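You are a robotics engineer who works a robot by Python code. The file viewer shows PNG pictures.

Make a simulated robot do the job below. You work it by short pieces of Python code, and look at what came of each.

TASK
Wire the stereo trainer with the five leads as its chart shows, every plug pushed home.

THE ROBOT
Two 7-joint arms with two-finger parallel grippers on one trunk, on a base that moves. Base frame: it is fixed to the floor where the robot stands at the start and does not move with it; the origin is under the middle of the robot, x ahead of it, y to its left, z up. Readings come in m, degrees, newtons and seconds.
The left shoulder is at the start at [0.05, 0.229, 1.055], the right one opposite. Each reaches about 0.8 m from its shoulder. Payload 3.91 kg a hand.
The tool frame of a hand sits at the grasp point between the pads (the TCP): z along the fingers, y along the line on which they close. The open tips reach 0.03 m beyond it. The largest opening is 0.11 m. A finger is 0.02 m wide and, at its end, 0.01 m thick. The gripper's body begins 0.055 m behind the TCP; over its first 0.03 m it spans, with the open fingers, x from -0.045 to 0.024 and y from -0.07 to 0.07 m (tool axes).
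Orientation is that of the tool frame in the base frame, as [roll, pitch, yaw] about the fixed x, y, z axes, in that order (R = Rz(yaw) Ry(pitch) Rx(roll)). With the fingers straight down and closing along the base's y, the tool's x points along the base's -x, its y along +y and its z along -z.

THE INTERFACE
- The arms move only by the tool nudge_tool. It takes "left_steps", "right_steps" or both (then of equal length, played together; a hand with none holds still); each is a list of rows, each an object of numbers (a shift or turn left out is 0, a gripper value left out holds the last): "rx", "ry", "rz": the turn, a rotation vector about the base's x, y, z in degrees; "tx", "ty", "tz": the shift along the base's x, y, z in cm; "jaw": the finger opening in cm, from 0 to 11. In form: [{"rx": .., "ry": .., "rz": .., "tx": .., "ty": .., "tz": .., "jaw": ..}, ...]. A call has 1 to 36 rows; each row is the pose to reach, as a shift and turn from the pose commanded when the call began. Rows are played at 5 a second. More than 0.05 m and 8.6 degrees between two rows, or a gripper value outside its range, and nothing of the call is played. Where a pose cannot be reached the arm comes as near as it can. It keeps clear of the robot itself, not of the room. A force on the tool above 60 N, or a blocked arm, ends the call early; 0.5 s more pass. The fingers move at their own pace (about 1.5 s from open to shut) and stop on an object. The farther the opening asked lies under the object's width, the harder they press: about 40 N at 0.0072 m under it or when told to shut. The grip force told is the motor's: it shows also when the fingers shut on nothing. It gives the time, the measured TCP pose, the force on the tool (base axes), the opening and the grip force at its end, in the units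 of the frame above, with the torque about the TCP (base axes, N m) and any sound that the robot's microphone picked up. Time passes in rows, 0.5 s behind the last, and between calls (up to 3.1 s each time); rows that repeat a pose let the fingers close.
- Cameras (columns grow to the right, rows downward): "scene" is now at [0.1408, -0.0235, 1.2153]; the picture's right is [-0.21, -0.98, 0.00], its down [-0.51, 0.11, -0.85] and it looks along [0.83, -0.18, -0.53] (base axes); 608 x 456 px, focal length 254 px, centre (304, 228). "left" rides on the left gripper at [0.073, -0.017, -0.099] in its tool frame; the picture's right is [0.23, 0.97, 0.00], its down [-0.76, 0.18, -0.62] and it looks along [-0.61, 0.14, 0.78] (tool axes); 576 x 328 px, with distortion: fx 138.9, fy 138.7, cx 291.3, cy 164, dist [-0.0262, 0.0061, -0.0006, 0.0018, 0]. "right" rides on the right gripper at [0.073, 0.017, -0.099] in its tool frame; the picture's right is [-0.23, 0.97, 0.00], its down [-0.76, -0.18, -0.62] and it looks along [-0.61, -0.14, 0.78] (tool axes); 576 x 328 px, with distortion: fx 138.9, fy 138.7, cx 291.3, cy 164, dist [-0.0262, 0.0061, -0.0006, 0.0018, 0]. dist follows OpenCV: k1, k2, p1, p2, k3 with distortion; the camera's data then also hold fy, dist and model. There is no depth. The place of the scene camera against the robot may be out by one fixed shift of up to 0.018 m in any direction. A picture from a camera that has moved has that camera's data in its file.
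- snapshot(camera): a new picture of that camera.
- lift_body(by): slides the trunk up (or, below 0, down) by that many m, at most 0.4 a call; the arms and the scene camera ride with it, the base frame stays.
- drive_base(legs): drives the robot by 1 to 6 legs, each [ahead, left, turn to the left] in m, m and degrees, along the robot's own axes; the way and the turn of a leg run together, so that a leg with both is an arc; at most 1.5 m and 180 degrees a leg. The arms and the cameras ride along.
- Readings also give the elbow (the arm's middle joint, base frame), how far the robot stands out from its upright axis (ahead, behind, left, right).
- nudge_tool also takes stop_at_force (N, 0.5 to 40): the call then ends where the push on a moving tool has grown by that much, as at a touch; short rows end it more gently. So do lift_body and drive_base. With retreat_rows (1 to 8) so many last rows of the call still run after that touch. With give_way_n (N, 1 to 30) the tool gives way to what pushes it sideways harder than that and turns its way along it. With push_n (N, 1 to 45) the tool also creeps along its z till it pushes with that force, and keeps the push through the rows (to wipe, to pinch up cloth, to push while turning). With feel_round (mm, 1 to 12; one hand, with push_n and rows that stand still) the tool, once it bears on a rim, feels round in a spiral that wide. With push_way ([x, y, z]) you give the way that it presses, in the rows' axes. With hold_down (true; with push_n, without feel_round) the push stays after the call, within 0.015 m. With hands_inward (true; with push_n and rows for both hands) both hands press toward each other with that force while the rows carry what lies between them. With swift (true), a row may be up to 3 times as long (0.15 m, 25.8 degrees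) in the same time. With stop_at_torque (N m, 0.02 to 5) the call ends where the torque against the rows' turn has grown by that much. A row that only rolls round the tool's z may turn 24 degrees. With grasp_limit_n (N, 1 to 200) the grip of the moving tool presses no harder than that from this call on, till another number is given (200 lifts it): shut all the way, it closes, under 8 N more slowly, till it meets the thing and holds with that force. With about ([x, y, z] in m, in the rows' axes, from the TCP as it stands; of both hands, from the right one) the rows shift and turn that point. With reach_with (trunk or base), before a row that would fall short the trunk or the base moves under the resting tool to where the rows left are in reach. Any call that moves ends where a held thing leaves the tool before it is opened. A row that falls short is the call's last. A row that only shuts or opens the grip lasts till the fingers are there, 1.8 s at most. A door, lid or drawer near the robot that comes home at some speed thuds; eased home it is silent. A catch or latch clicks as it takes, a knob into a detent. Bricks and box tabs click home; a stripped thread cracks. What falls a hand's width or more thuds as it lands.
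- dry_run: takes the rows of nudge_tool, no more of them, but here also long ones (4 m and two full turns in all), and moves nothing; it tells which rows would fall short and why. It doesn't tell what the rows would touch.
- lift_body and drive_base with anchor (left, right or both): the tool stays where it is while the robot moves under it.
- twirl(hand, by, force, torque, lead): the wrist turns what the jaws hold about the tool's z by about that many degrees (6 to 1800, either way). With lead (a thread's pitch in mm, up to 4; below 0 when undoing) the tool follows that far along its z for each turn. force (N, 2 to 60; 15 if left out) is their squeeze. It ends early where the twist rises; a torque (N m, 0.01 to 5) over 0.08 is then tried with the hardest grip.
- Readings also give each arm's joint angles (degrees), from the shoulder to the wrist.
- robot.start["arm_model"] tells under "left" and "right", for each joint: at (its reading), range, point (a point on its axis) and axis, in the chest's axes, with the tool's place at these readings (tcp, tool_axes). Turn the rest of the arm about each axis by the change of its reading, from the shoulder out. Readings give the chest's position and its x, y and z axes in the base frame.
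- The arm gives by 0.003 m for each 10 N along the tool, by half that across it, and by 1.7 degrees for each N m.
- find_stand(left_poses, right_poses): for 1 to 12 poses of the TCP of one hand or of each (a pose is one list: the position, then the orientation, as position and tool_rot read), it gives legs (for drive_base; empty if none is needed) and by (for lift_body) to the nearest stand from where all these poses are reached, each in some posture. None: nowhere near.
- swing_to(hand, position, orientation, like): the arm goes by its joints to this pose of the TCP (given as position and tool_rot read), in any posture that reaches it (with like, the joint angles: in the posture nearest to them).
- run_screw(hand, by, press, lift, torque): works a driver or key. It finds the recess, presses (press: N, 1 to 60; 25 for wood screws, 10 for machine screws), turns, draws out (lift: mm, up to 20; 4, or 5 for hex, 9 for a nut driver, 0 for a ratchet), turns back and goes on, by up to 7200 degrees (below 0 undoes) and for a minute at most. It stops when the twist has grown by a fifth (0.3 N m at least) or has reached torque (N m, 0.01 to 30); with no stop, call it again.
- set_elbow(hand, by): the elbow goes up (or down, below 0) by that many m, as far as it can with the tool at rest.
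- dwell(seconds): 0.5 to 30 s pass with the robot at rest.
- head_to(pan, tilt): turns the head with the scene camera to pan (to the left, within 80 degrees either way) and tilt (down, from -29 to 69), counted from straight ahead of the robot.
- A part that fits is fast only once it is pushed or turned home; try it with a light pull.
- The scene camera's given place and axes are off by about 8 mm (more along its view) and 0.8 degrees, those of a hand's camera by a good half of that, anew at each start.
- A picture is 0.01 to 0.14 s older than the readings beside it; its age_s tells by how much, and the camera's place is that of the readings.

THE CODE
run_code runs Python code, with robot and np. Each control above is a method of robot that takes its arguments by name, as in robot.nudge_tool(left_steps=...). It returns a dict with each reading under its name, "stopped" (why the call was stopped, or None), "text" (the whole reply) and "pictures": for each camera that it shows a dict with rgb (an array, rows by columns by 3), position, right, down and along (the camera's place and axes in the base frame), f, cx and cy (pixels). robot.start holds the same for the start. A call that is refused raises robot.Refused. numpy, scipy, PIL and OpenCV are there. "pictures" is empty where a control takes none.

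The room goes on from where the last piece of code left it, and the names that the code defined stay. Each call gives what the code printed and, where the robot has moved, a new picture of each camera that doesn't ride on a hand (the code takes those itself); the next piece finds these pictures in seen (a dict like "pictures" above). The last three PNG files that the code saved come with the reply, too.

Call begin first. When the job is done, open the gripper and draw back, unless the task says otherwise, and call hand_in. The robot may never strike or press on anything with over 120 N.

Request:
begin()

```text
The code runs in /workdir/runs/start0.
time: 0.0
left_position: [0.3967, 0.1287, 1.0779]
left_tool_rot: [-179.9, 0.0, -179.9]
left_force: [-0.2, -0.1, -0.1]
left_wrist_torque: [-0.02, -0.01, 0.01]
left_finger_gap: 0.1102
left_gripper_force: 0.0
left_joint angles: [108.6, 34.3, -73.3, 101.2, -68.1, 112.7, -106.2]
left_elbow: [0.2995, 0.387, 1.1454]
right_position: [0.3761, -0.1786, 1.0229]
right_tool_rot: [-180.0, 0.1, 179.9]
right_force: [-0.2, 0.0, 0.0]
right_wrist_torque: [0.0, 0.0, -0.02]
right_finger_gap: 0.1102
right_gripper_force: 0.1
right_joint angles: [94.1, 44.1, -63.6, 113.9, -74.3, 115.2, -105.9]
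right_elbow: [0.2851, -0.4318, 1.0809]
trunk travel left (down, up): [-0.275, 0.228]
robot x, y, heading: [-0.0035, -0.0008, -0.3]
stands out: [0.441, 0.295, 0.454, 0.5]
chest position: [0.0005, -0.0, 1.0546]
chest axes: [[1.0, 0.0, 0.0], [0.0, 1.0, 0.0], [0.0, 0.0, 1.0]]
head pan, tilt: [-11.9, 31.7]
at 0 s; pictures: scene
```

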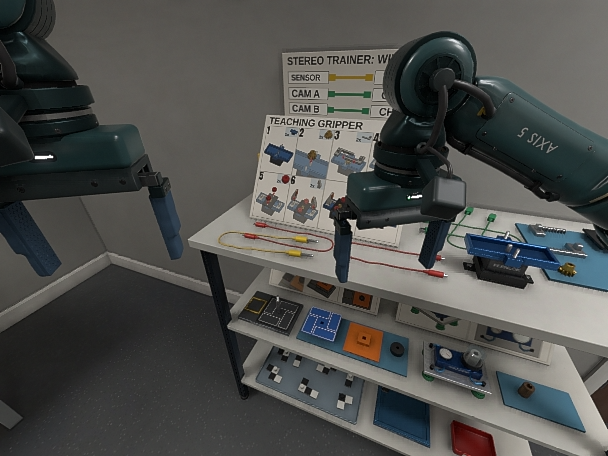

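```python
from PIL import Image
import cv2
print(robot.start.keys())
print(robot.start['arm_model'])
def save(p,name,s=2):
    im=Image.fromarray(p['rgb'])
    im=im.resize((im.width*s,im.height*s),Image.LANCZOS)
    im.save(name+'.png')
def snap(c,name=None,s=2):
    r=robot.snapshot(camera=c)
    p=r['pictures'][c]
    if name: save(p,name,s)
    return p
p=snap('left','l'); q=snap('right','r'); s=snap('scene','s')
print({k:v for k,v in p.items() if k!='rgb'})
print({k:v for k,v in s.items() if k!='rgb'})
```

```text
dict_keys(['stopped', 'text', 'time', 'left_position', 'left_tool_rot', 'left_force', 'left_wrist_torque', 'left_finger_gap', 'left_gripper_force', 'left_joint angles', 'left_elbow', 'right_position', 'right_tool_rot', 'right_force', 'right_wrist_torque', 'right_finger_gap', 'right_gripper_force', 'right_joint angles', 'right_elbow', 'trunk travel left (down, up)', 'robot x, y, heading', 'stands out', 'chest position', 'chest axes', 'head pan, tilt', 'pictures', 'arm_model'])
{'left': {'at': [108.63, 34.28, -73.27, 101.19, -68.07, 112.66, -106.25], 'range': [[-66.0, 170.0], [-23.0, 147.0], [-147.0, 147.0], [2.0, 144.0], [-164.0, 164.0], [-115.0, 115.0], [-172.0, 172.0]], 'point': [[0.05, 0.1646, 0.0], [0.05, 0.229, 0.0], [0.1228, 0.2814, 0.0245], [0.3011, 0.3878, 0.0907], [0.343, 0.3107, 0.1346], [0.3959, 0.1301, 0.2132], [0.396, 0.1301, 0.1582]], 'axis': [[0.0, -1.0, 0.0], [-0.3194, 0.0, 0.9476], [-0.783, -0.5632, -0.2639], [0.4595, -0.2378, -0.8558], [-0.2594, 0.8856, -0.3854], [0.9596, 0.2813, 0.0006], [-0.0006, -0.0001, 1.0]], 'slides': [False, False, False, False, False, False, False], 'tcp': [0.396, 0.1301, 0.0232], 'tool_axes': [[-1.0, -0.0016, -0.0006], [-0.0016, 1.0, 0.0001], [0.0006, 0.0001, -1.0]]}, 'right': {'at': [94.11, 44.07, -63.61, 113.91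, -74.31, 115.16, -105.94], 'range': [[-66.0, 170.0], [-23.0, 147.0], [-147.0, 147.0], [2.0, 144.0], [-164.0, 164.0], [-115.0, 115.0], [-172.0, 172.0]], 'point': [[0.05, -0.1646, 0.0], [0.05, -0.229, 0.0], [0.1166, -0.2937, 0.0048], [0.284, -0.4317, 0.0257], [0.3257, -0.3557, 0.0714], [0.3764, -0.1782, 0.1582], [0.3764, -0.1782, 0.1032]], 'axis': [[0.0, -1.0, 0.0], [0.0717, 0.0, -0.9974], [0.7166, -0.6955, 0.0515], [-0.3725, -0.3193, 0.8714], [0.2486, 0.8703, 0.4252], [-0.9615, 0.2746, 0.0], [0.0, 0.0, -1.0]], 'slides': [False, False, False, False, False, False, False], 'tcp': [0.3764, -0.1782, -0.0318], 'tool_axes': [[-1.0, 0.0, 0.0], [0.0, 1.0, 0.0], [0.0, 0.0, -1.0]]}}
{'position': array([0.3225, 0.1131, 1.1795]), 'right': array([-2.303e-01,  9.731e-01, -9.000e-04]), 'down': array([0.7608, 0.1806, 0.6233]), 'along': array([ 0.6067,  0.1429, -0.782 ]), 'f': 138.9, 'cx': 291.3, 'cy': 164.0, 'fy': 138.7, 'dist': array([-0.0262,  0.0061, -0.0006,  0.0018,  0.    ]), 'model': 'radial', 'age_s': 0.044}
{'position': array([ 0.1408, -0.0235,  1.2153]), 'right': array([-0.2062, -0.9785,  0.    ]), 'down': array([-0.5144,  0.1084, -0.8507]), 'along': array([ 0.8324, -0.1754, -0.5257]), 'f': 254.1, 'cx': 304.0, 'cy': 228.0, 'age_s': 0.026}
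at 0 s; pictures: l.png, r.png, s.png
```

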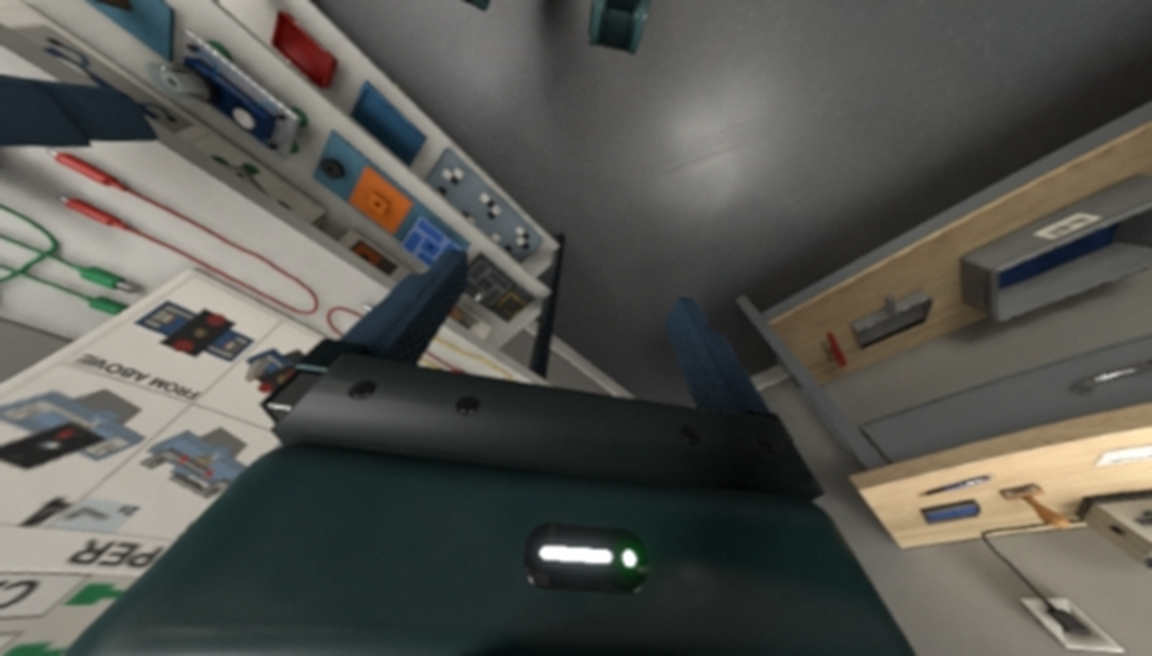

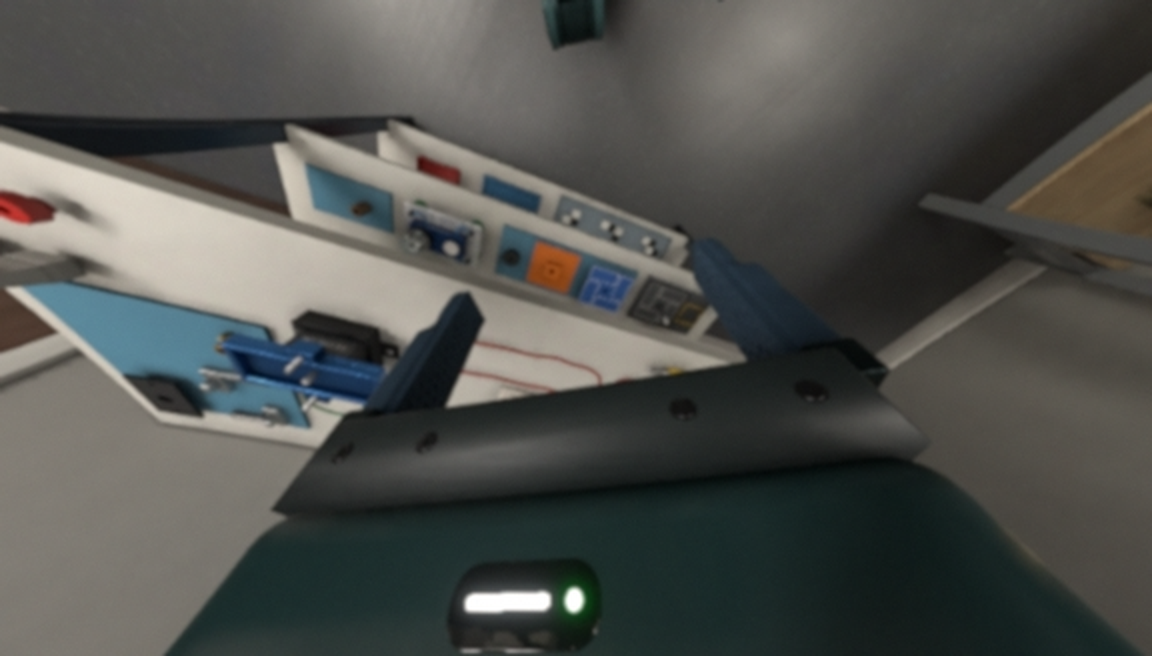

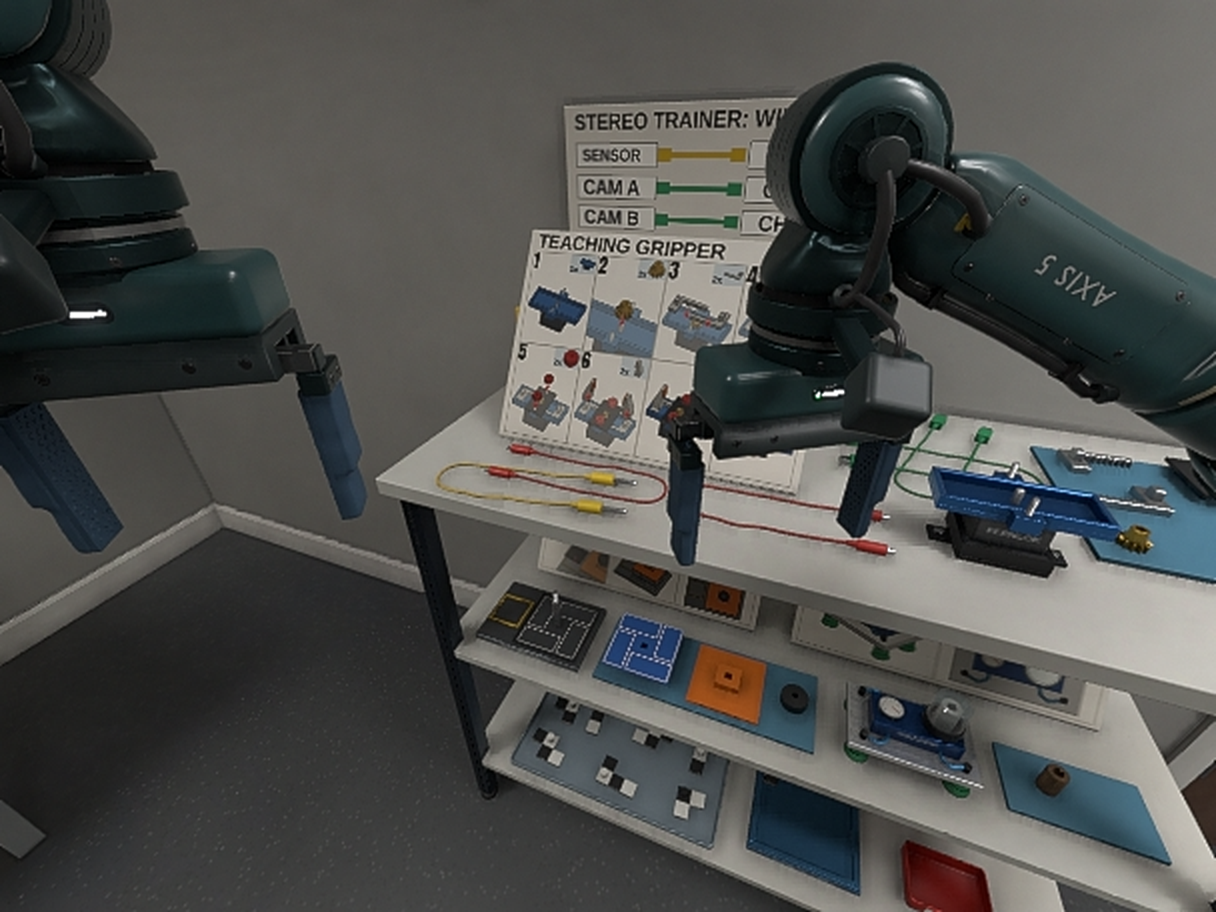

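```python
r=robot.lift_body(by=0.2)
print(r['text'])
robot.head_to(pan=-50,tilt=30); snap('scene','a')
robot.head_to(pan=50,tilt=30); snap('scene','b')
robot.head_to(pan=-15,tilt=35); snap('scene','c')
```

```text
time: 3.2
left_position: [0.3956, 0.1299, 1.2776]
left_tool_rot: [-179.9, 0.0, -179.9]
left_force: [1.1, 0.2, 0.5]
left_wrist_torque: [0.01, -0.02, -0.01]
left_finger_gap: 0.1102
left_gripper_force: 0.0
left_joint angles: [108.6, 34.1, -73.0, 100.9, -68.1, 113.0, -106.2]
left_elbow: [0.3015, 0.3886, 1.3444]
right_position: [0.3776, -0.1784, 1.222]
right_tool_rot: [-180.0, 0.1, 179.9]
right_force: [0.6, -0.3, -0.1]
right_wrist_torque: [-0.01, -0.01, -0.04]
right_finger_gap: 0.1102
right_gripper_force: 0.1
right_joint angles: [94.2, 44.0, -63.4, 113.7, -74.2, 115.4, -105.9]
right_elbow: [0.284, -0.4309, 1.2787]
trunk travel left (down, up): [-0.475, 0.028]
robot x, y, heading: [-0.0035, -0.0008, -0.3]
stands out: [0.441, 0.295, 0.454, 0.5]
chest position: [0.0003, 0.0006, 1.2525]
chest axes: [[1.0, 0.0, -0.0003], [0.0, 1.0, 0.0], [0.0003, 0.0, 1.0]]
head pan, tilt: [-11.9, 31.7]
at 9 s; pictures: scene, a.png, b.png, c.png
```

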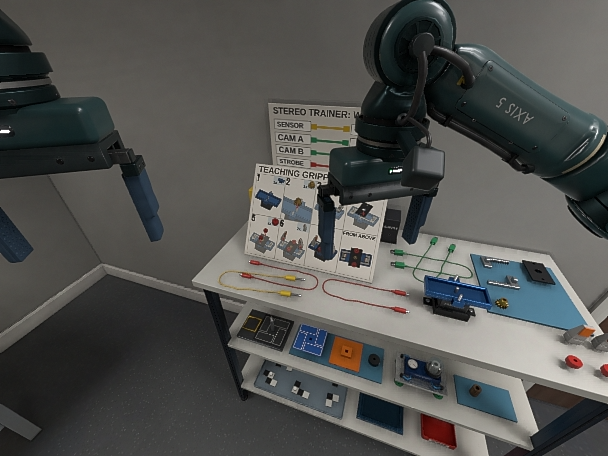

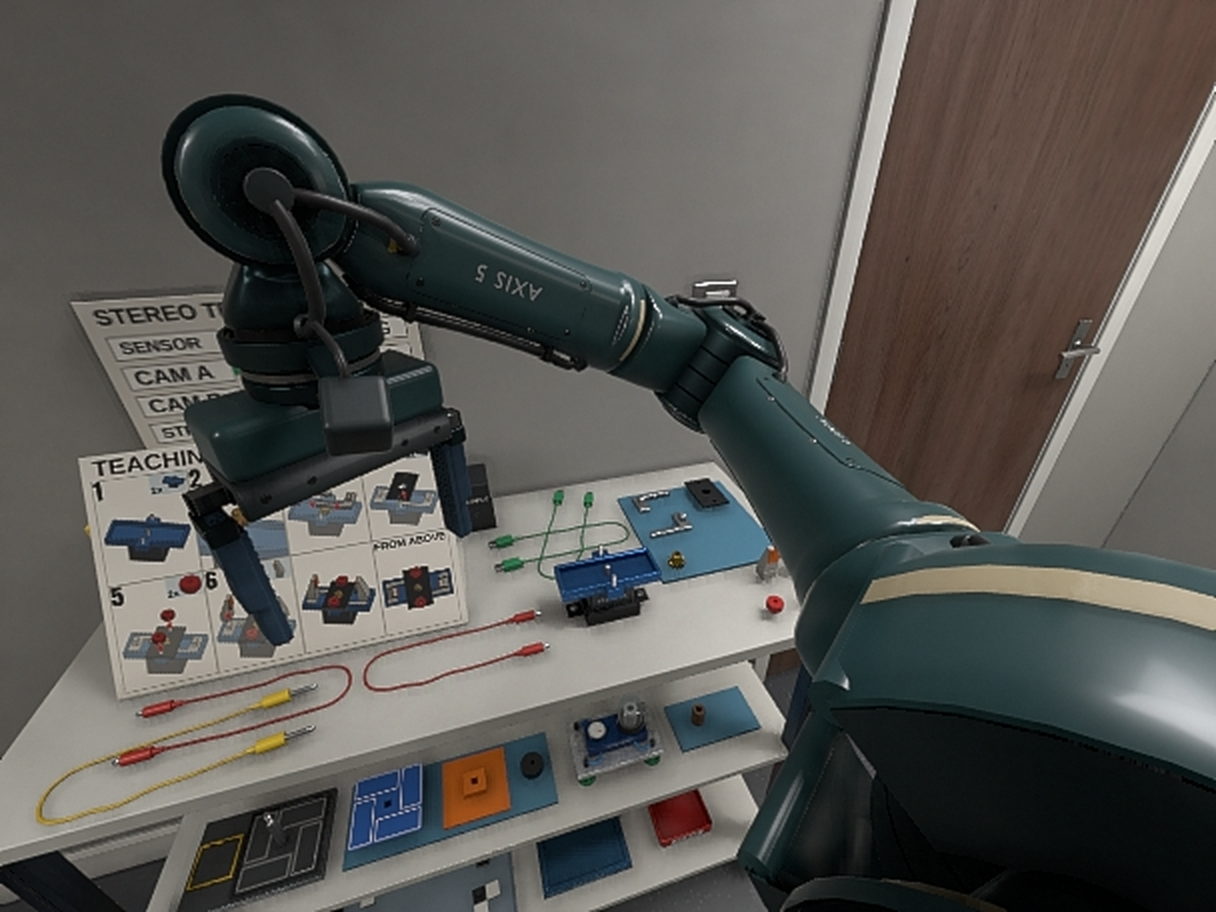

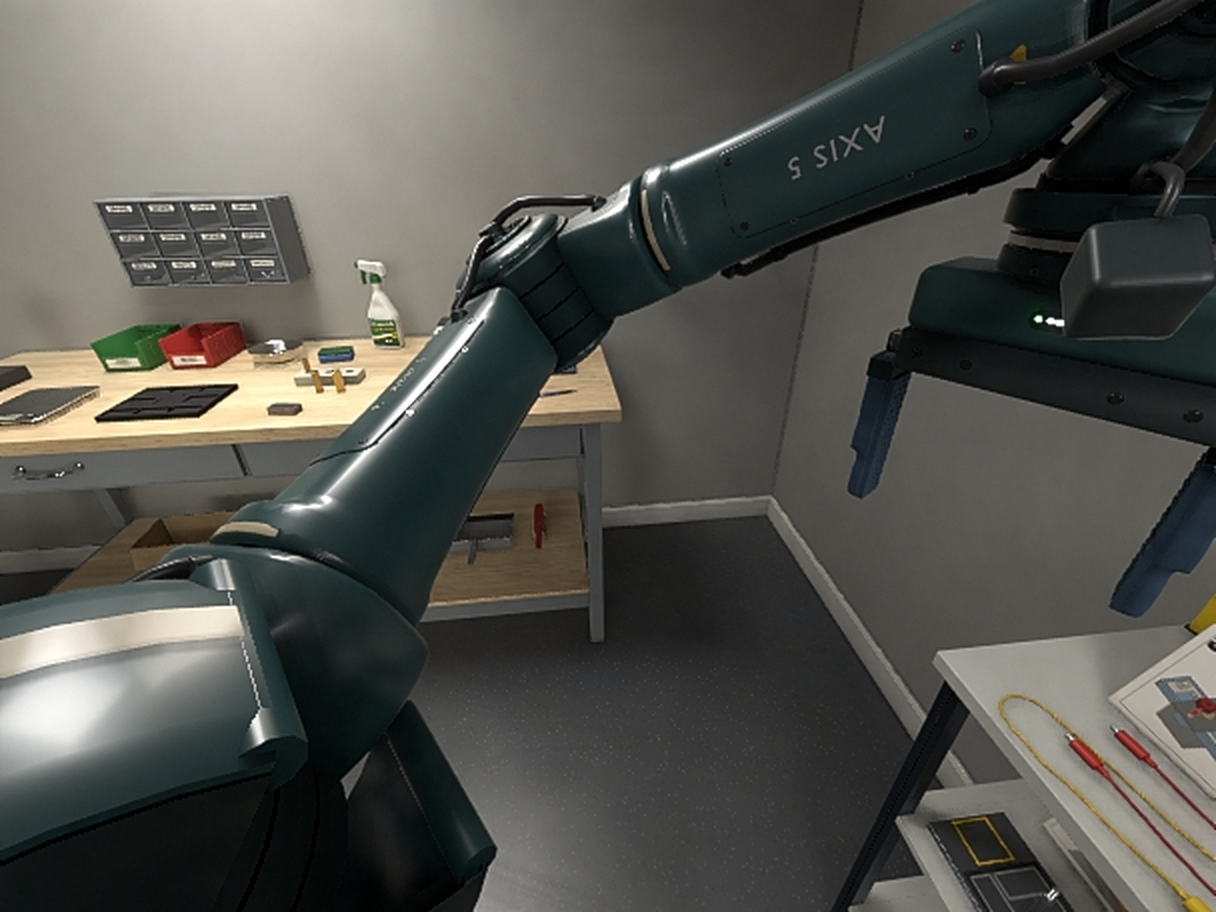

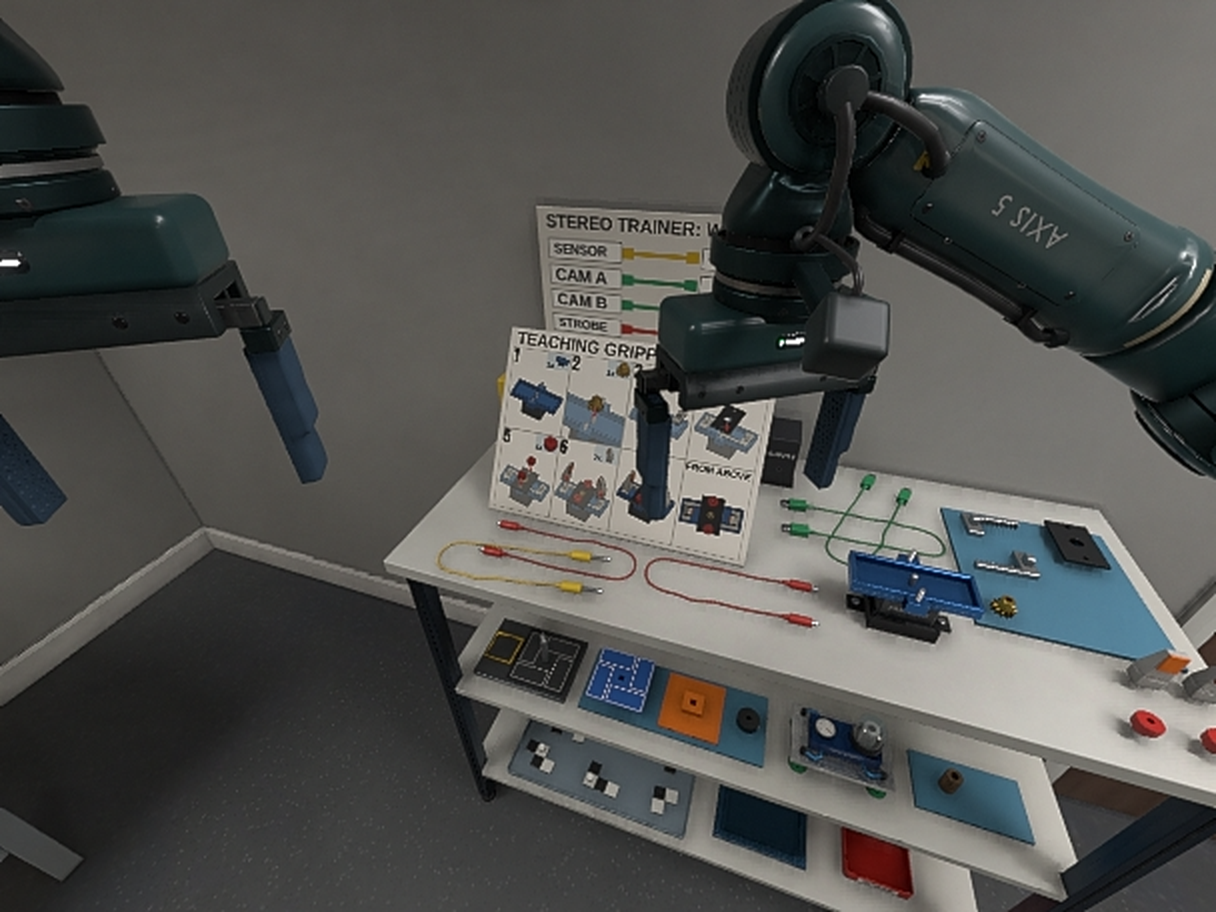

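```python
from scipy.spatial.transform import Rotation as Rot
def ray(p,u,v):
    if 'dist' in p:
        K=np.array([[p['f'],0,p['cx']],[0,p['fy'],p['cy']],[0,0,1.]])
        x,y=cv2.undistortPointsIter(np.array([[[u,v]]],float),K,np.array(p['dist'],float),None,None,(3,50,1e-9))[0,0]
    else:
        x=(u-p['cx'])/p['f'];y=(v-p['cy'])/p['f']
    d=np.array(p['along'])+x*np.array(p['right'])+y*np.array(p['down'])
    return np.array(p['position']),d/np.linalg.norm(d)
def proj(p,X):
    X=np.atleast_2d(np.array(X,float))-p['position']
    Xc=np.stack([X@p['right'],X@p['down'],X@p['along']],1)
    K=np.array([[p['f'],0,p['cx']],[0,p.get('fy',p['f']),p['cy']],[0,0,1.]])
    return cv2.projectPoints(Xc,np.zeros(3),np.zeros(3),K,np.array(p.get('dist',np.zeros(5)),float))[0][:,0].squeeze()
def tri(*obs):
    A=np.zeros((3,3));b=np.zeros(3);rs=[]
    for p,u,v in obs:
        o,d=ray(p,u,v);M=np.eye(3)-np.outer(d,d);A+=M;b+=M@o;rs.append((o,M))
    X=np.linalg.solve(A,b)
    return X.round(4),[round(float(np.linalg.norm(M@(X-o))),4) for o,M in rs]
def onz(p,u,v,z):
    o,d=ray(p,u,v);return (o+d*(z-o[2])/d[2]).round(4)
c=snap('scene')
for n,a,b in [('corner',(378,481),(385,563)),('boardTL',(532,230),(513,328)),('boardBL',(499,434),(488,508)),('boardBR',(797,494),(746,565)),('chartTL',(565,105),(537,205)),('yellowplug',(588,507),(571,587)),('redplug',(872,547),(801,620))]:
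    print(n,tri((s,a[0]/2,a[1]/2),(c,b[0]/2,b[1]/2)))
```

```text
corner (array([0.7349, 0.1569, 0.8408]), [0.0004, 0.0004])
boardTL (array([ 0.9339, -0.0812,  1.1082]), [0.0015, 0.0015])
boardBL (array([ 0.8086, -0.001 ,  0.8521]), [0.0004, 0.0004])
boardBR (array([ 0.5899, -0.3579,  0.8456]), [0.0014, 0.0014])
chartTL (array([ 1.0744, -0.1538,  1.2632]), [0.0005, 0.0005])
yellowplug (array([ 0.6089, -0.0994,  0.8525]), [0.0011, 0.0011])
redplug (array([ 0.4774, -0.3775,  0.8543]), [0.0006, 0.0006])
at 9 s; pictures: none, as the robot has not moved
```

```python
for n,a in [('FL',(385,563)),('front',(800,678)),('front2',(1216,790)),('BR',(1099,510)),('back',(850,468)),('left',(490,450))]:
    print(n,onz(c,a[0]/2,a[1]/2,0.843))
im=Image.fromarray(c['rgb']).crop((220,90,440,320)).resize((1100,1150),Image.LANCZOS);im.save('a.png')
```

```text
FL [0.7324 0.1566 0.843 ]
front [ 0.4112 -0.3379  0.843 ]
front2 [ 0.1983 -0.6724  0.843 ]
BR [ 0.5512 -0.9917  0.843 ]
back [ 0.7616 -0.6629  0.843 ]
left [ 0.9951 -0.016   0.843 ]
at 9 s; pictures: a.png
```

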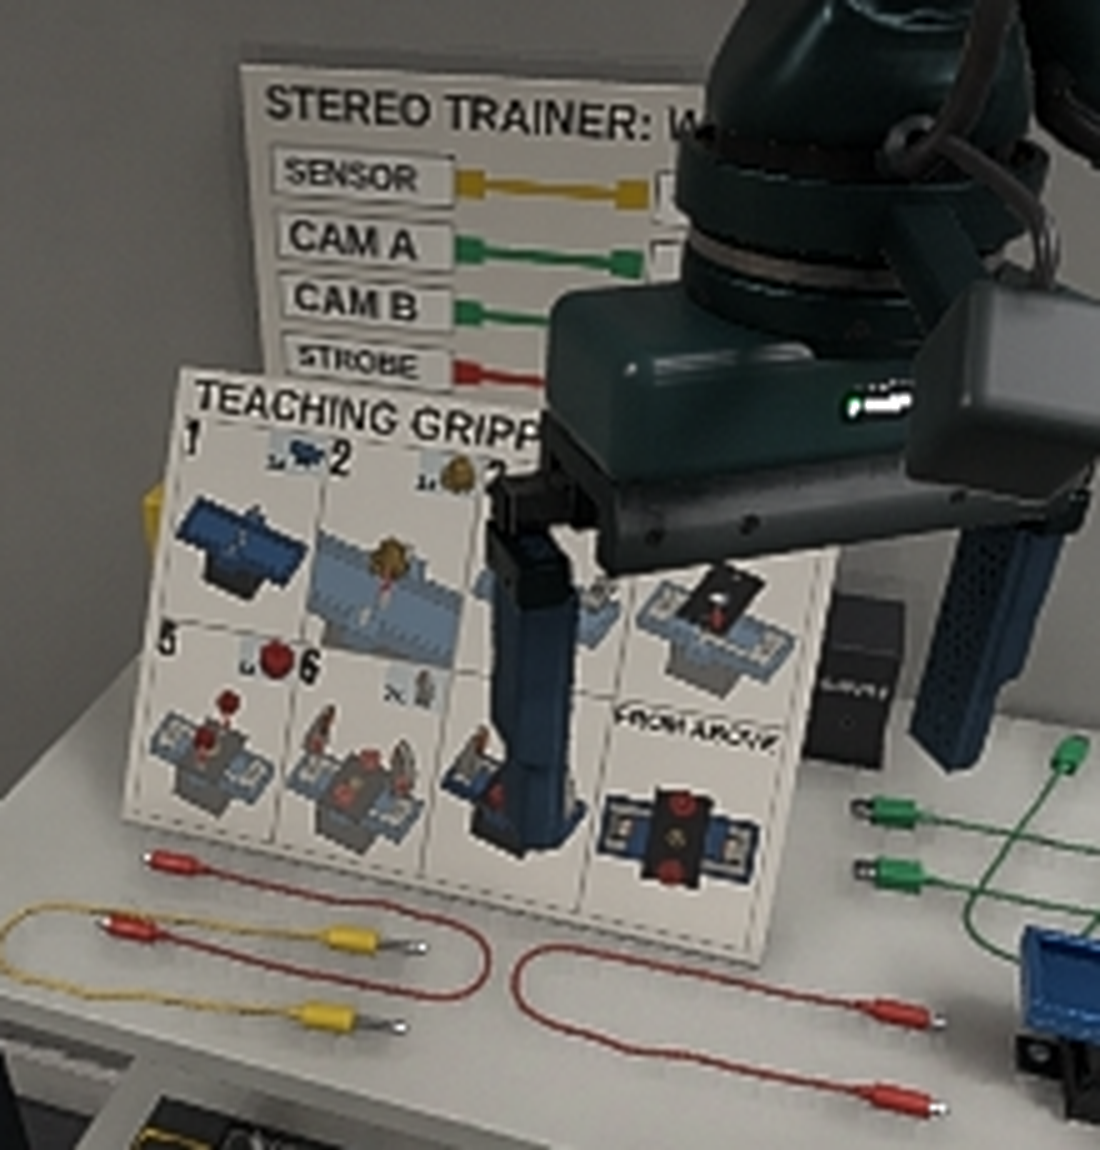

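```python
TH=np.radians(-32.8)
RW=Rot.from_euler('z',TH).as_matrix()
OW=np.array([0.7324,0.1566,0.0])
def W(X): return (np.array(X,float)-OW)@RW      # base->work
def B(X): return np.array(X,float)@RW.T+OW      # work->base
np.set_printoptions(precision=4,suppress=True,linewidth=160)
last={}
def upd(r):
    global last
    last=r
    return r
def state():
    return upd(robot.dwell(seconds=0.5))
def pose(h,r=None):
    r=r or last
    return W(r[h+'_position']), RW.T@Rot.from_euler('xyz',r[h+'_tool_rot'],degrees=True).as_matrix()
def rob(r=None):
    r=r or last
    x,y,hd=r['robot x, y, heading']
    return W([x,y,0])[:2], hd-np.degrees(TH)
def drive_to(x,y,hd,**k):
    X,Y,H=last['robot x, y, heading']
    t=B([x,y,0])[:2]-[X,Y]
    a=np.radians(H);c_,s_=np.cos(a),np.sin(a)
    d=[c_*t[0]+s_*t[1],-s_*t[0]+c_*t[1]]
    dh=(hd+np.degrees(TH)-H+180)%360-180
    legs=[]
    if abs(dh)>0.3:
        legs.append([0,0,dh]); a=np.radians(H+dh);c_,s_=np.cos(a),np.sin(a)
        d=[c_*t[0]+s_*t[1],-s_*t[0]+c_*t[1]]
    legs.append([d[0],d[1],0])
    r=upd(robot.drive_base(legs=[[float(v) for v in l] for l in legs],**k))
    print('drive',r['stopped'],rob())
    return r
state()
drive_to(-0.45,-0.30,0)
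robot.head_to(pan=0,tilt=35)
print(state()['text'])
s1=snap('scene','a')
```

```text
drive None (array([-0.448 , -0.2973]), np.float64(0.19999999999999574))
time: 15.2
left_position: [0.5994, 0.0454, 1.2785]
left_tool_rot: [180.0, 0.0, 147.7]
left_force: [-0.3, -1.3, -1.5]
left_mean force: [0.34, -0.01, 0.01]
left_wrist_torque: [0.02, -0.02, 0.01]
left_finger_gap: 0.1102
left_gripper_force: 0.0
left_joint angles: [108.7, 34.1, -73.0, 100.9, -68.0, 113.0, -106.2]
left_elbow: [0.6557, 0.3158, 1.3438]
right_position: [0.4186, -0.2039, 1.2231]
right_tool_rot: [180.0, 0.0, 147.6]
right_force: [0.1, 0.0, -0.7]
right_mean force: [0.08, -0.03, 0.35]
right_wrist_torque: [-0.03, 0.01, -0.01]
right_finger_gap: 0.1102
right_gripper_force: 0.0
right_joint angles: [94.3, 43.9, -63.4, 113.7, -74.2, 115.4, -105.9]
right_elbow: [0.2034, -0.3706, 1.2771]
trunk travel left (down, up): [-0.473, 0.03]
robot x, y, heading: [0.195, 0.1495, -32.6]
stands out: [0.441, 0.295, 0.454, 0.5]
chest position: [0.1942, 0.1488, 1.2529]
chest axes: [[0.8447, -0.5352, 0.0], [0.5352, 0.8447, 0.0], [0.0, 0.0, 1.0]]
head pan, tilt: [0.0, 35.0]
at 15 s; pictures: scene, a.png
```

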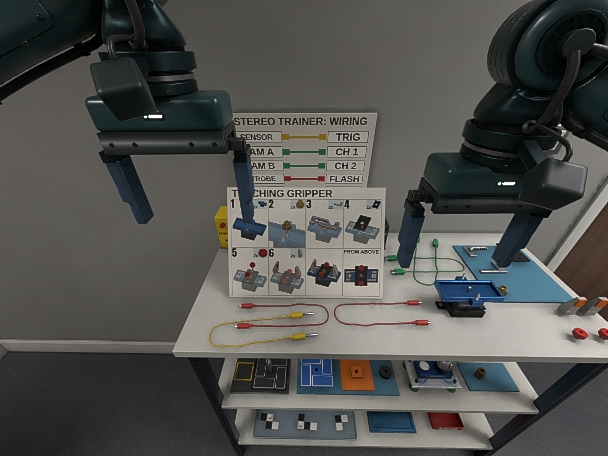

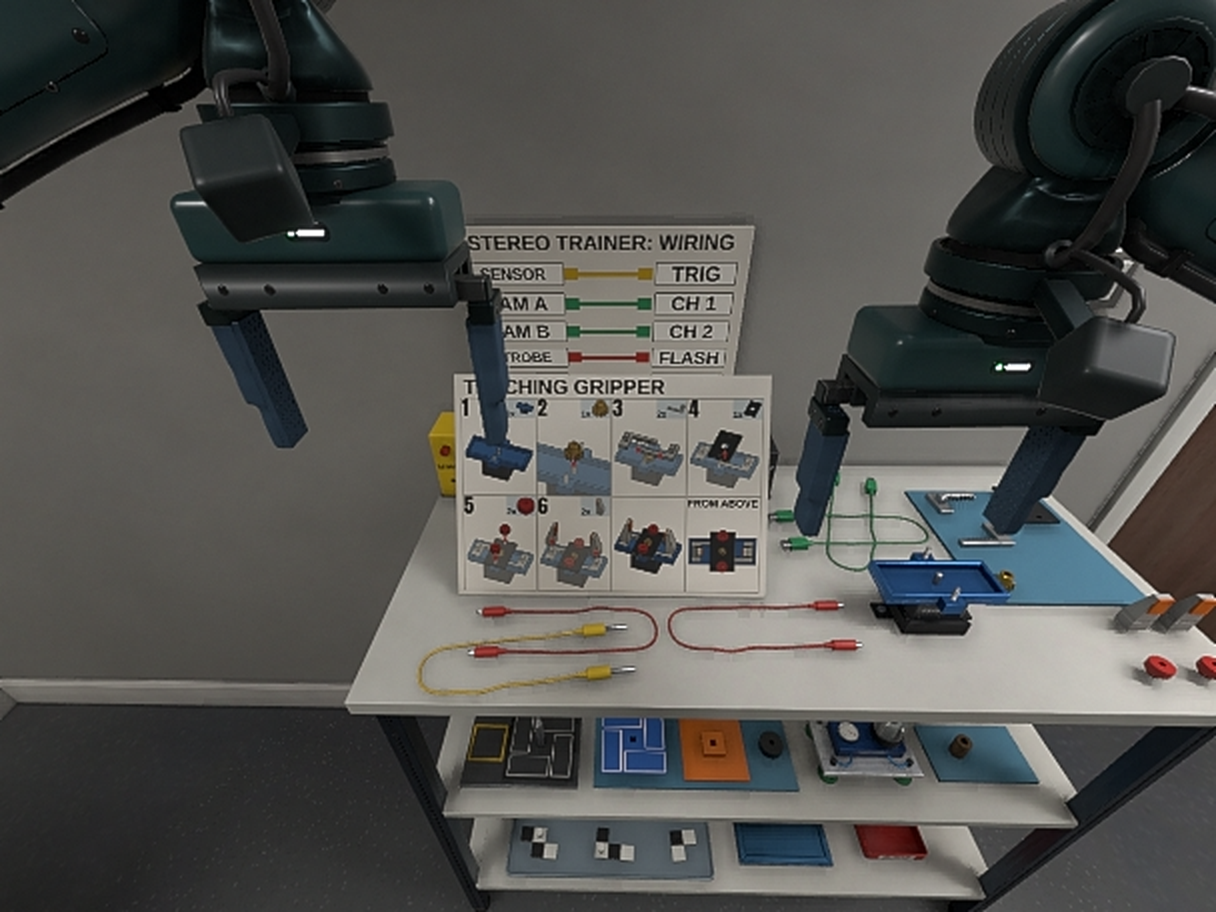

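```python
AM=robot.start['arm_model']
def fk_chest(h,q,full=False):
    m=AM[h];R=np.eye(3);t=np.zeros(3);pts=[];axs=[]
    for i in range(7):
        a=np.array(m['axis'][i]);p=np.array(m['point'][i])
        pts.append(R@p+t);axs.append(R@a)
        Ri=Rot.from_rotvec(a/np.linalg.norm(a)*np.radians(q[i]-m['at'][i])).as_matrix()
        t=R@(p-Ri@p)+t;R=R@Ri
    P=R@np.array(m['tcp'])+t;Rt=R@np.array(m['tool_axes']).T
    return (P,Rt,np.array(pts),np.array(axs)) if full else (P,Rt)
def chest(r=None):
    r=r or last
    return W(r['chest position']), RW.T@np.array(r['chest axes'])
cp,cR=chest()
for h in ['left','right']:
    P,Rt=fk_chest(h,last[h+'_joint angles'])
    print(cp+cR@P,cR@Rt,pose(h))
print(last['chest axes'])
def tool(z,x):
    z=np.array(z,float);z/=np.linalg.norm(z);x=np.array(x,float);x=x-z*(x@z);x/=np.linalg.norm(x)
    return np.stack([x,np.cross(z,x),z],1)
def rpy(Rw): return Rot.from_matrix(RW@Rw).as_euler('xyz',degrees=True)
def row(P0,R0,P,R,jaw=None):
    t=RW@(np.array(P)-P0)*100; rv=RW@Rot.from_matrix(R@R0.T).as_rotvec(degrees=True)
    d=dict(tx=float(t[0]),ty=float(t[1]),tz=float(t[2]),rx=float(rv[0]),ry=float(rv[1]),rz=float(rv[2]))
    if jaw is not None:d['jaw']=float(jaw)
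    return d
def interp(P0,R0,P,R,ds=0.03,da=7,n=None):
    rv=Rot.from_matrix(R@R0.T).as_rotvec()
    n=n or int(max(1,np.ceil(np.linalg.norm(P-P0)/ds),np.ceil(np.degrees(np.linalg.norm(rv))/da)))
    return [(P0+(P-P0)*k/n,Rot.from_rotvec(rv*k/n).as_matrix()@R0) for k in range(1,n+1)]
def dry(h,wps):
    P0,R0=pose(h);Pc,Rc=P0,R0;rows=[]
    for P,R in wps:
        for a,b in interp(Pc,Rc,np.array(P,float),R,ds=0.1,da=25): rows.append(row(P0,R0,a,b))
        Pc,Rc=np.array(P,float),R
    r=robot.dry_run(**{h+'_steps':rows});print(r['text']);return r
Rlook=tool([1,0,-1],[1,0,1])
Rd=tool([0,0,-1],[-1,0,0])
Rz=lambda a:Rot.from_euler('z',a,degrees=True).as_matrix()
Ry=lambda a:Rot.from_euler('y',a,degrees=True).as_matrix()
Rx=lambda a:Rot.from_euler('x',a,degrees=True).as_matrix()
dry('left',[([0.05,-0.1,1.3],Rz(90)@Rd),([0.1,-0.1,1.3],Rz(180)@Rd),([0.25,-0.2,1.25],Rlook)])
dry('left',[([0.05,-0.1,1.3],Rz(-90)@Rd),([0.1,-0.1,1.3],Rz(180)@Rd),([0.25,-0.2,1.25],Rlook)])
```

```text
[-0.3998  0.1159  1.2782] [[-0.4182 -0.9083 -0.0002]
 [-0.9083  0.4182  0.0007]
 [-0.0005  0.0005 -1.    ]] (array([-0.0516, -0.1655,  1.2785]), array([[-1.    , -0.0087, -0.    ],
       [-0.0087,  1.    ,  0.    ],
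       [ 0.    ,  0.    , -1.    ]]))
[-0.1284 -0.0311  1.2234] [[-0.42   -0.9075  0.0006]
 [-0.9075  0.42    0.0018]
 [-0.0019  0.0002 -1.    ]] (array([-0.0685, -0.473 ,  1.2231]), array([[-1.   , -0.007, -0.   ],
       [-0.007,  1.   ,  0.   ],
       [ 0.   ,  0.   , -1.   ]]))
[[0.8447, -0.5352, 0.0], [0.5352, 0.8447, 0.0], [0.0, 0.0, 1.0]]
every row is in reach
left hand would fall short: row 3, 4, 5, 6, 7, 8 (row 3: joint 6, 7 at its end (1 is at the shoulder); short by 0.023 m and 16.0 degrees; another posture of the arm reaches the last pose; with reach_with the robot looks for a place from which the rows are in reach)
at 15 s; pictures: scene
```

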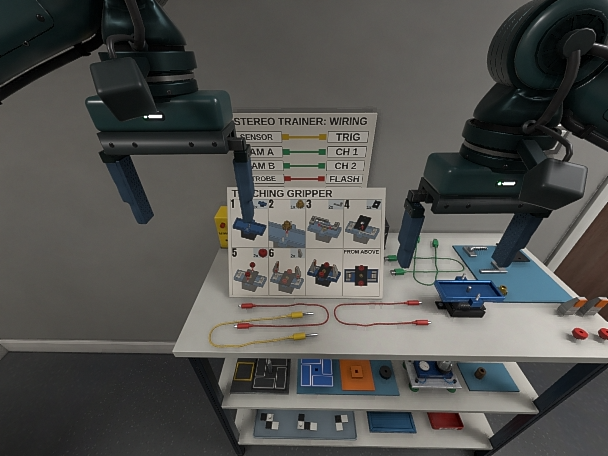

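```python
def chest(r=None):
    r=r or last
    return W(r['chest position']), RW.T@np.array(r['chest axes']).T
def brief(r,h):
    P,R=pose(h,r)
    f=RW.T@np.array(r.get(h+'_mean force',r[h+'_force']))
    print(h,'t=%.0f'%r['time'],'stop:',r['stopped'],'P',P,'z',R[:,2].round(2),'x',R[:,0].round(2),'F',f.round(1),'gap',r[h+'_finger_gap'],'gf',r[h+'_gripper_force'],'q',r[h+'_joint angles'])
    for l in r['text'].split('\n'):
        k=l.split(':')[0]
        if not (k.startswith('left_') or k.startswith('right_') or k in ('time','trunk travel left (down, up)','robot x, y, heading','stands out','chest position','chest axes','head pan, tilt')): print('   >>',l)
def move(h,wps,jaw=None,ds=0.03,da=7,hold=0,quiet=False,**k):
    if isinstance(wps,tuple): wps=[wps]
    Pc,Rc=pose(h);path=[]
    for P,R in wps:
        P=np.array(P,float); R=Rc if R is None else R
        path+=interp(Pc,Rc,P,R,ds,da);Pc,Rc=P,R
    path+=[path[-1]]*hold
    while path:
        P0,R0=pose(h)
        ch,path=path[:36],path[36:]
        r=upd(robot.nudge_tool(**{h+'_steps':[row(P0,R0,a,b,jaw) for a,b in ch]},**k))
        if r['stopped']:break
    if not quiet or r['stopped']: brief(r,h)
    return r
move('left',[([0.05,-0.1,1.3],Rz(90)@Rd),([0.1,-0.1,1.3],Rz(179)@Rd),([0.25,-0.2,1.25],Rlook)])
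l1=snap('left','a')
```

```text
left t=22 stop: None P [ 0.2487 -0.2003  1.2521] z [ 0.71 -0.   -0.71] x [0.71 0.   0.71] F [-0.2 -0.4  0.6] gap 0.1102 gf 0.1 q [118.9, 11.6, -119.2, 60.2, -88.1, 54.1, 51.9]
   >> left joints allow a turn about the tool's z of: [220.0, -120.0]
at 22 s; pictures: scene, a.png
```

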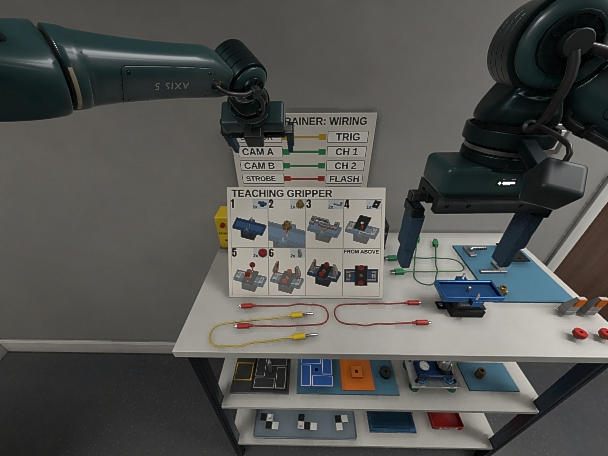

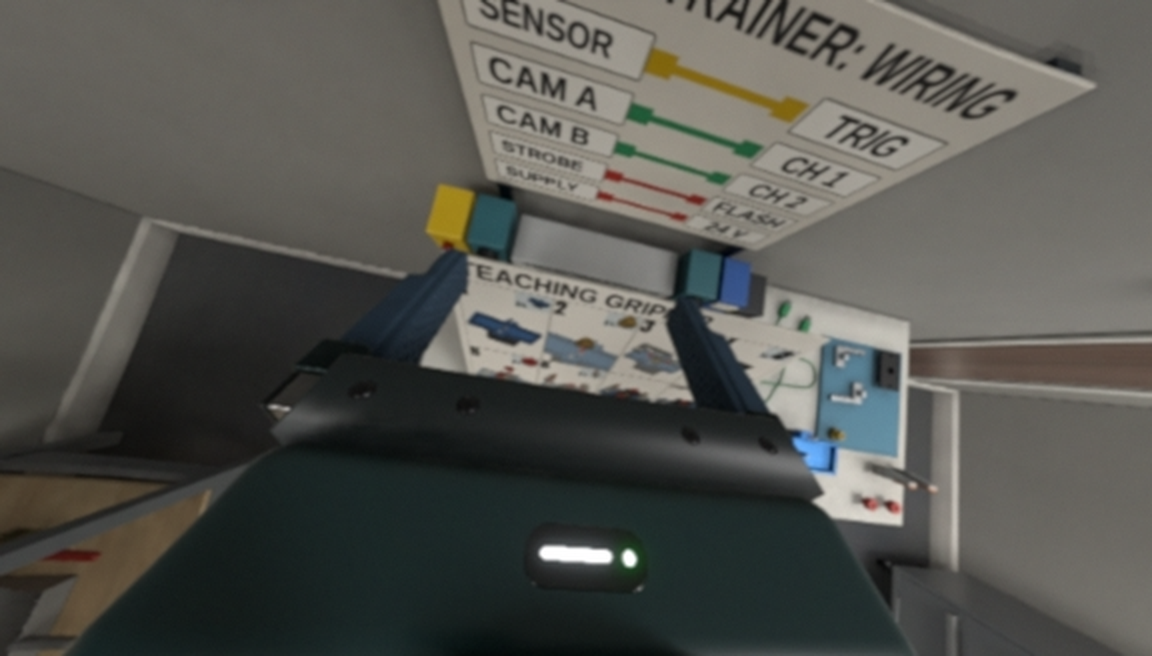

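```python
move('left',[([0.22,0.05,1.25],Rlook)])
R2=tool([0.35,-0.8,-0.45],[0,0,1])
dry('left',[([0.22,0.12,1.15],tool([0.8,-0.5,-0.4],[0,0,1])),([0.25,0.06,1.0],R2)])
```

```text
left t=25 stop: None P [0.2182 0.051  1.2487] z [ 0.71 -0.   -0.71] x [0.71 0.   0.71] F [-0.9 -0.4 -0.1] gap 0.1102 gf 0.1 q [123.4, 45.1, -121.9, 72.6, -85.3, 49.1, 27.8]
   >> left joints allow a turn about the tool's z of: [200.0, -150.0]
left hand would fall short: row 4 (row 4: the arm is stretched; short by 0.073 m and 16.0 degrees; no clear posture reaches the last pose from here; it does with the base 0.1 m ahead and 0.0 to the left and the trunk moved by -0.15; with reach_with the robot looks for a place from which the rows are in reach)
at 25 s; pictures: scene
```

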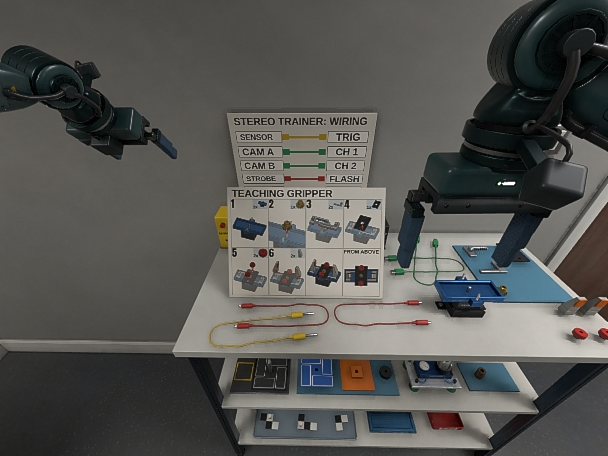

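```python
print(onz(p,310,25,0.05),onz(q,285,23,0.05),onz(p,240,3,0.1))
move('left',[([0.2,0.08,1.15],tool([0.8,-0.6,-0.1],[0,0,1]))])
l2=snap('left','a')
```

```text
[0.1622 0.1849 0.05  ] [ 0.1593 -0.1604  0.05  ] [ 0.1728 -0.2014  0.1   ]
left t=27 stop: None P [0.2018 0.0802 1.149 ] z [ 0.8 -0.6 -0.1] x [ 0.08 -0.06  0.99] F [-0.   0.2  0.2] gap 0.1102 gf 0.0 q [60.8, 60.5, -59.7, 68.3, -23.4, 33.3, -83.2]
   >> left joints allow a turn about the tool's z of: [100.0, -300.0]
at 27 s; pictures: scene, a.png
```

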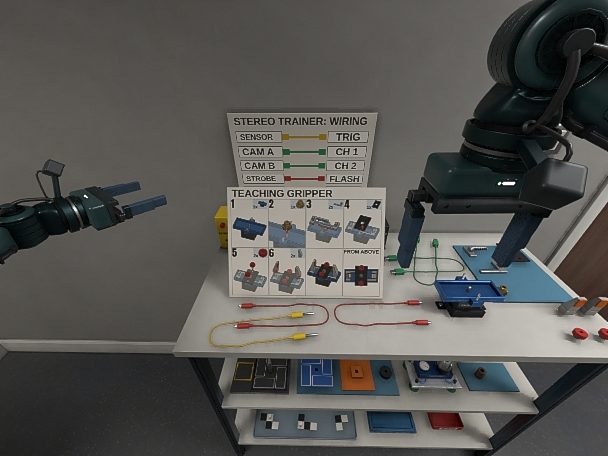

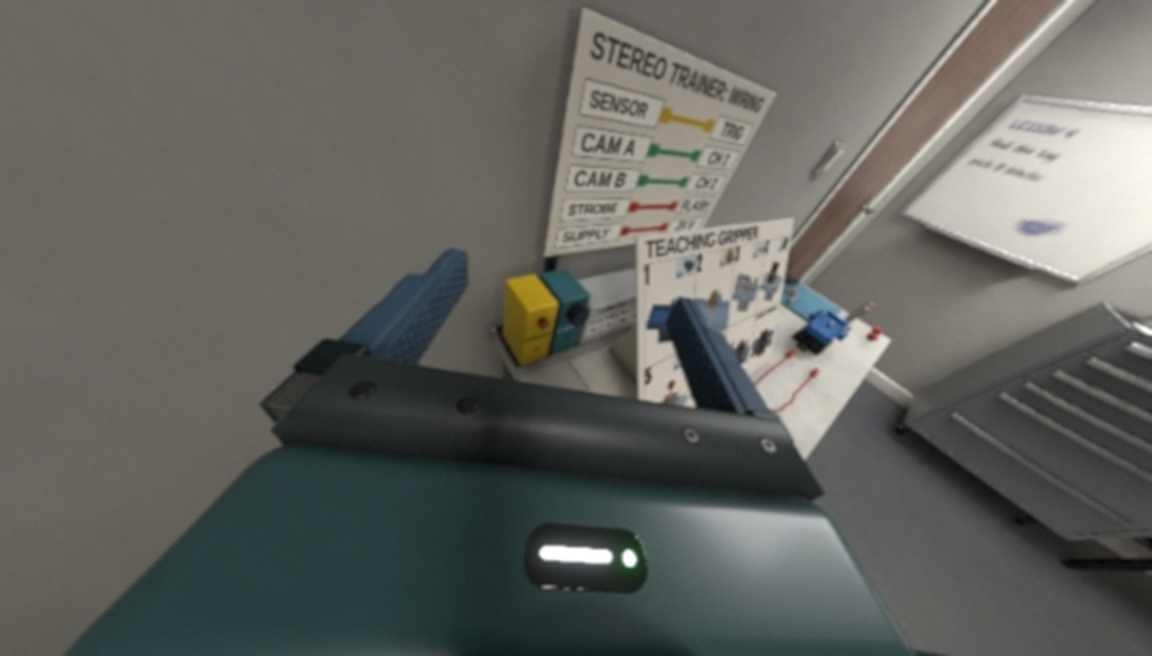

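```python
drive_to(-0.37,-0.10,0)
print(last['stands out'])
dry('left',[([0.28,0.10,1.05],tool([0.2,-1,-0.1],[0,0,1]))])
```

```text
drive None (array([-0.3694, -0.1066]), np.float64(0.3999999999999986))
[0.716, 0.295, 0.556, 0.5]
left hand would fall short: row 2 (row 2: joint 4 at its end (1 is at the shoulder); short by 0.007 m and 1.0 degrees; the last pose is in reach with the trunk moved by -0.05 m; with reach_with the robot looks for a place from which the rows are in reach)
at 29 s; pictures: scene
```

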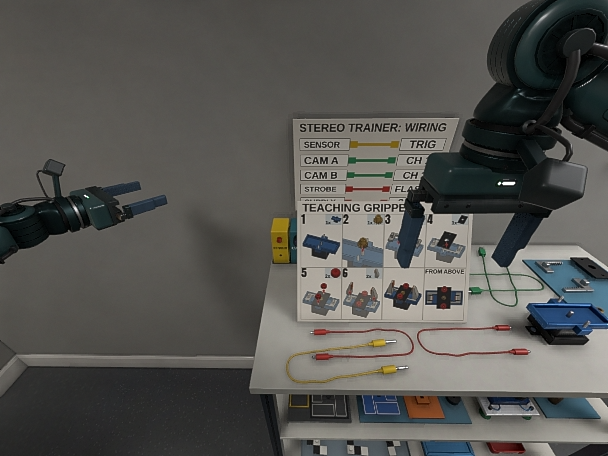

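```python
upd(robot.lift_body(by=-0.08))
move('left',[([0.27,0.06,1.0],tool([0.15,-1,0.1],[0,0,1]))])
l3=snap('left','a')
move('left',[([0.29,-0.01,0.93],tool([0.1,-1,0.1],[0,0,1]))])
l4=snap('left','b')
```

```text
left t=33 stop: None P [0.2698 0.0584 0.9984] z [ 0.14 -0.99  0.1 ] x [-0.01  0.09  1.  ] F [ 0.4 -0.1  0.7] gap 0.1102 gf 0.1 q [66.6, 19.8, -60.0, 19.1, -20.8, 86.6, -104.4]
   >> left joints allow a turn about the tool's z of: [70.0, -280.0]
left t=33 stop: None P [0.2717 0.0508 0.9907] z [ 0.13 -0.99  0.1 ] x [-0.01  0.1   1.  ] F [-0.   0.4  0.4] gap 0.1102 gf 0.0 q [69.6, 12.0, -58.5, 3.4, -23.3, 93.5, -108.2]
   >> left hand out of reach, approached as far as the arm can: row 1 (row 1: joint 4 at its end (1 is at the shoulder); short by 0.014 m and 0.0 degrees)
   >> left joints allow a turn about the tool's z of: [60.0, -280.0]
at 33 s; pictures: scene, a.png, b.png
```

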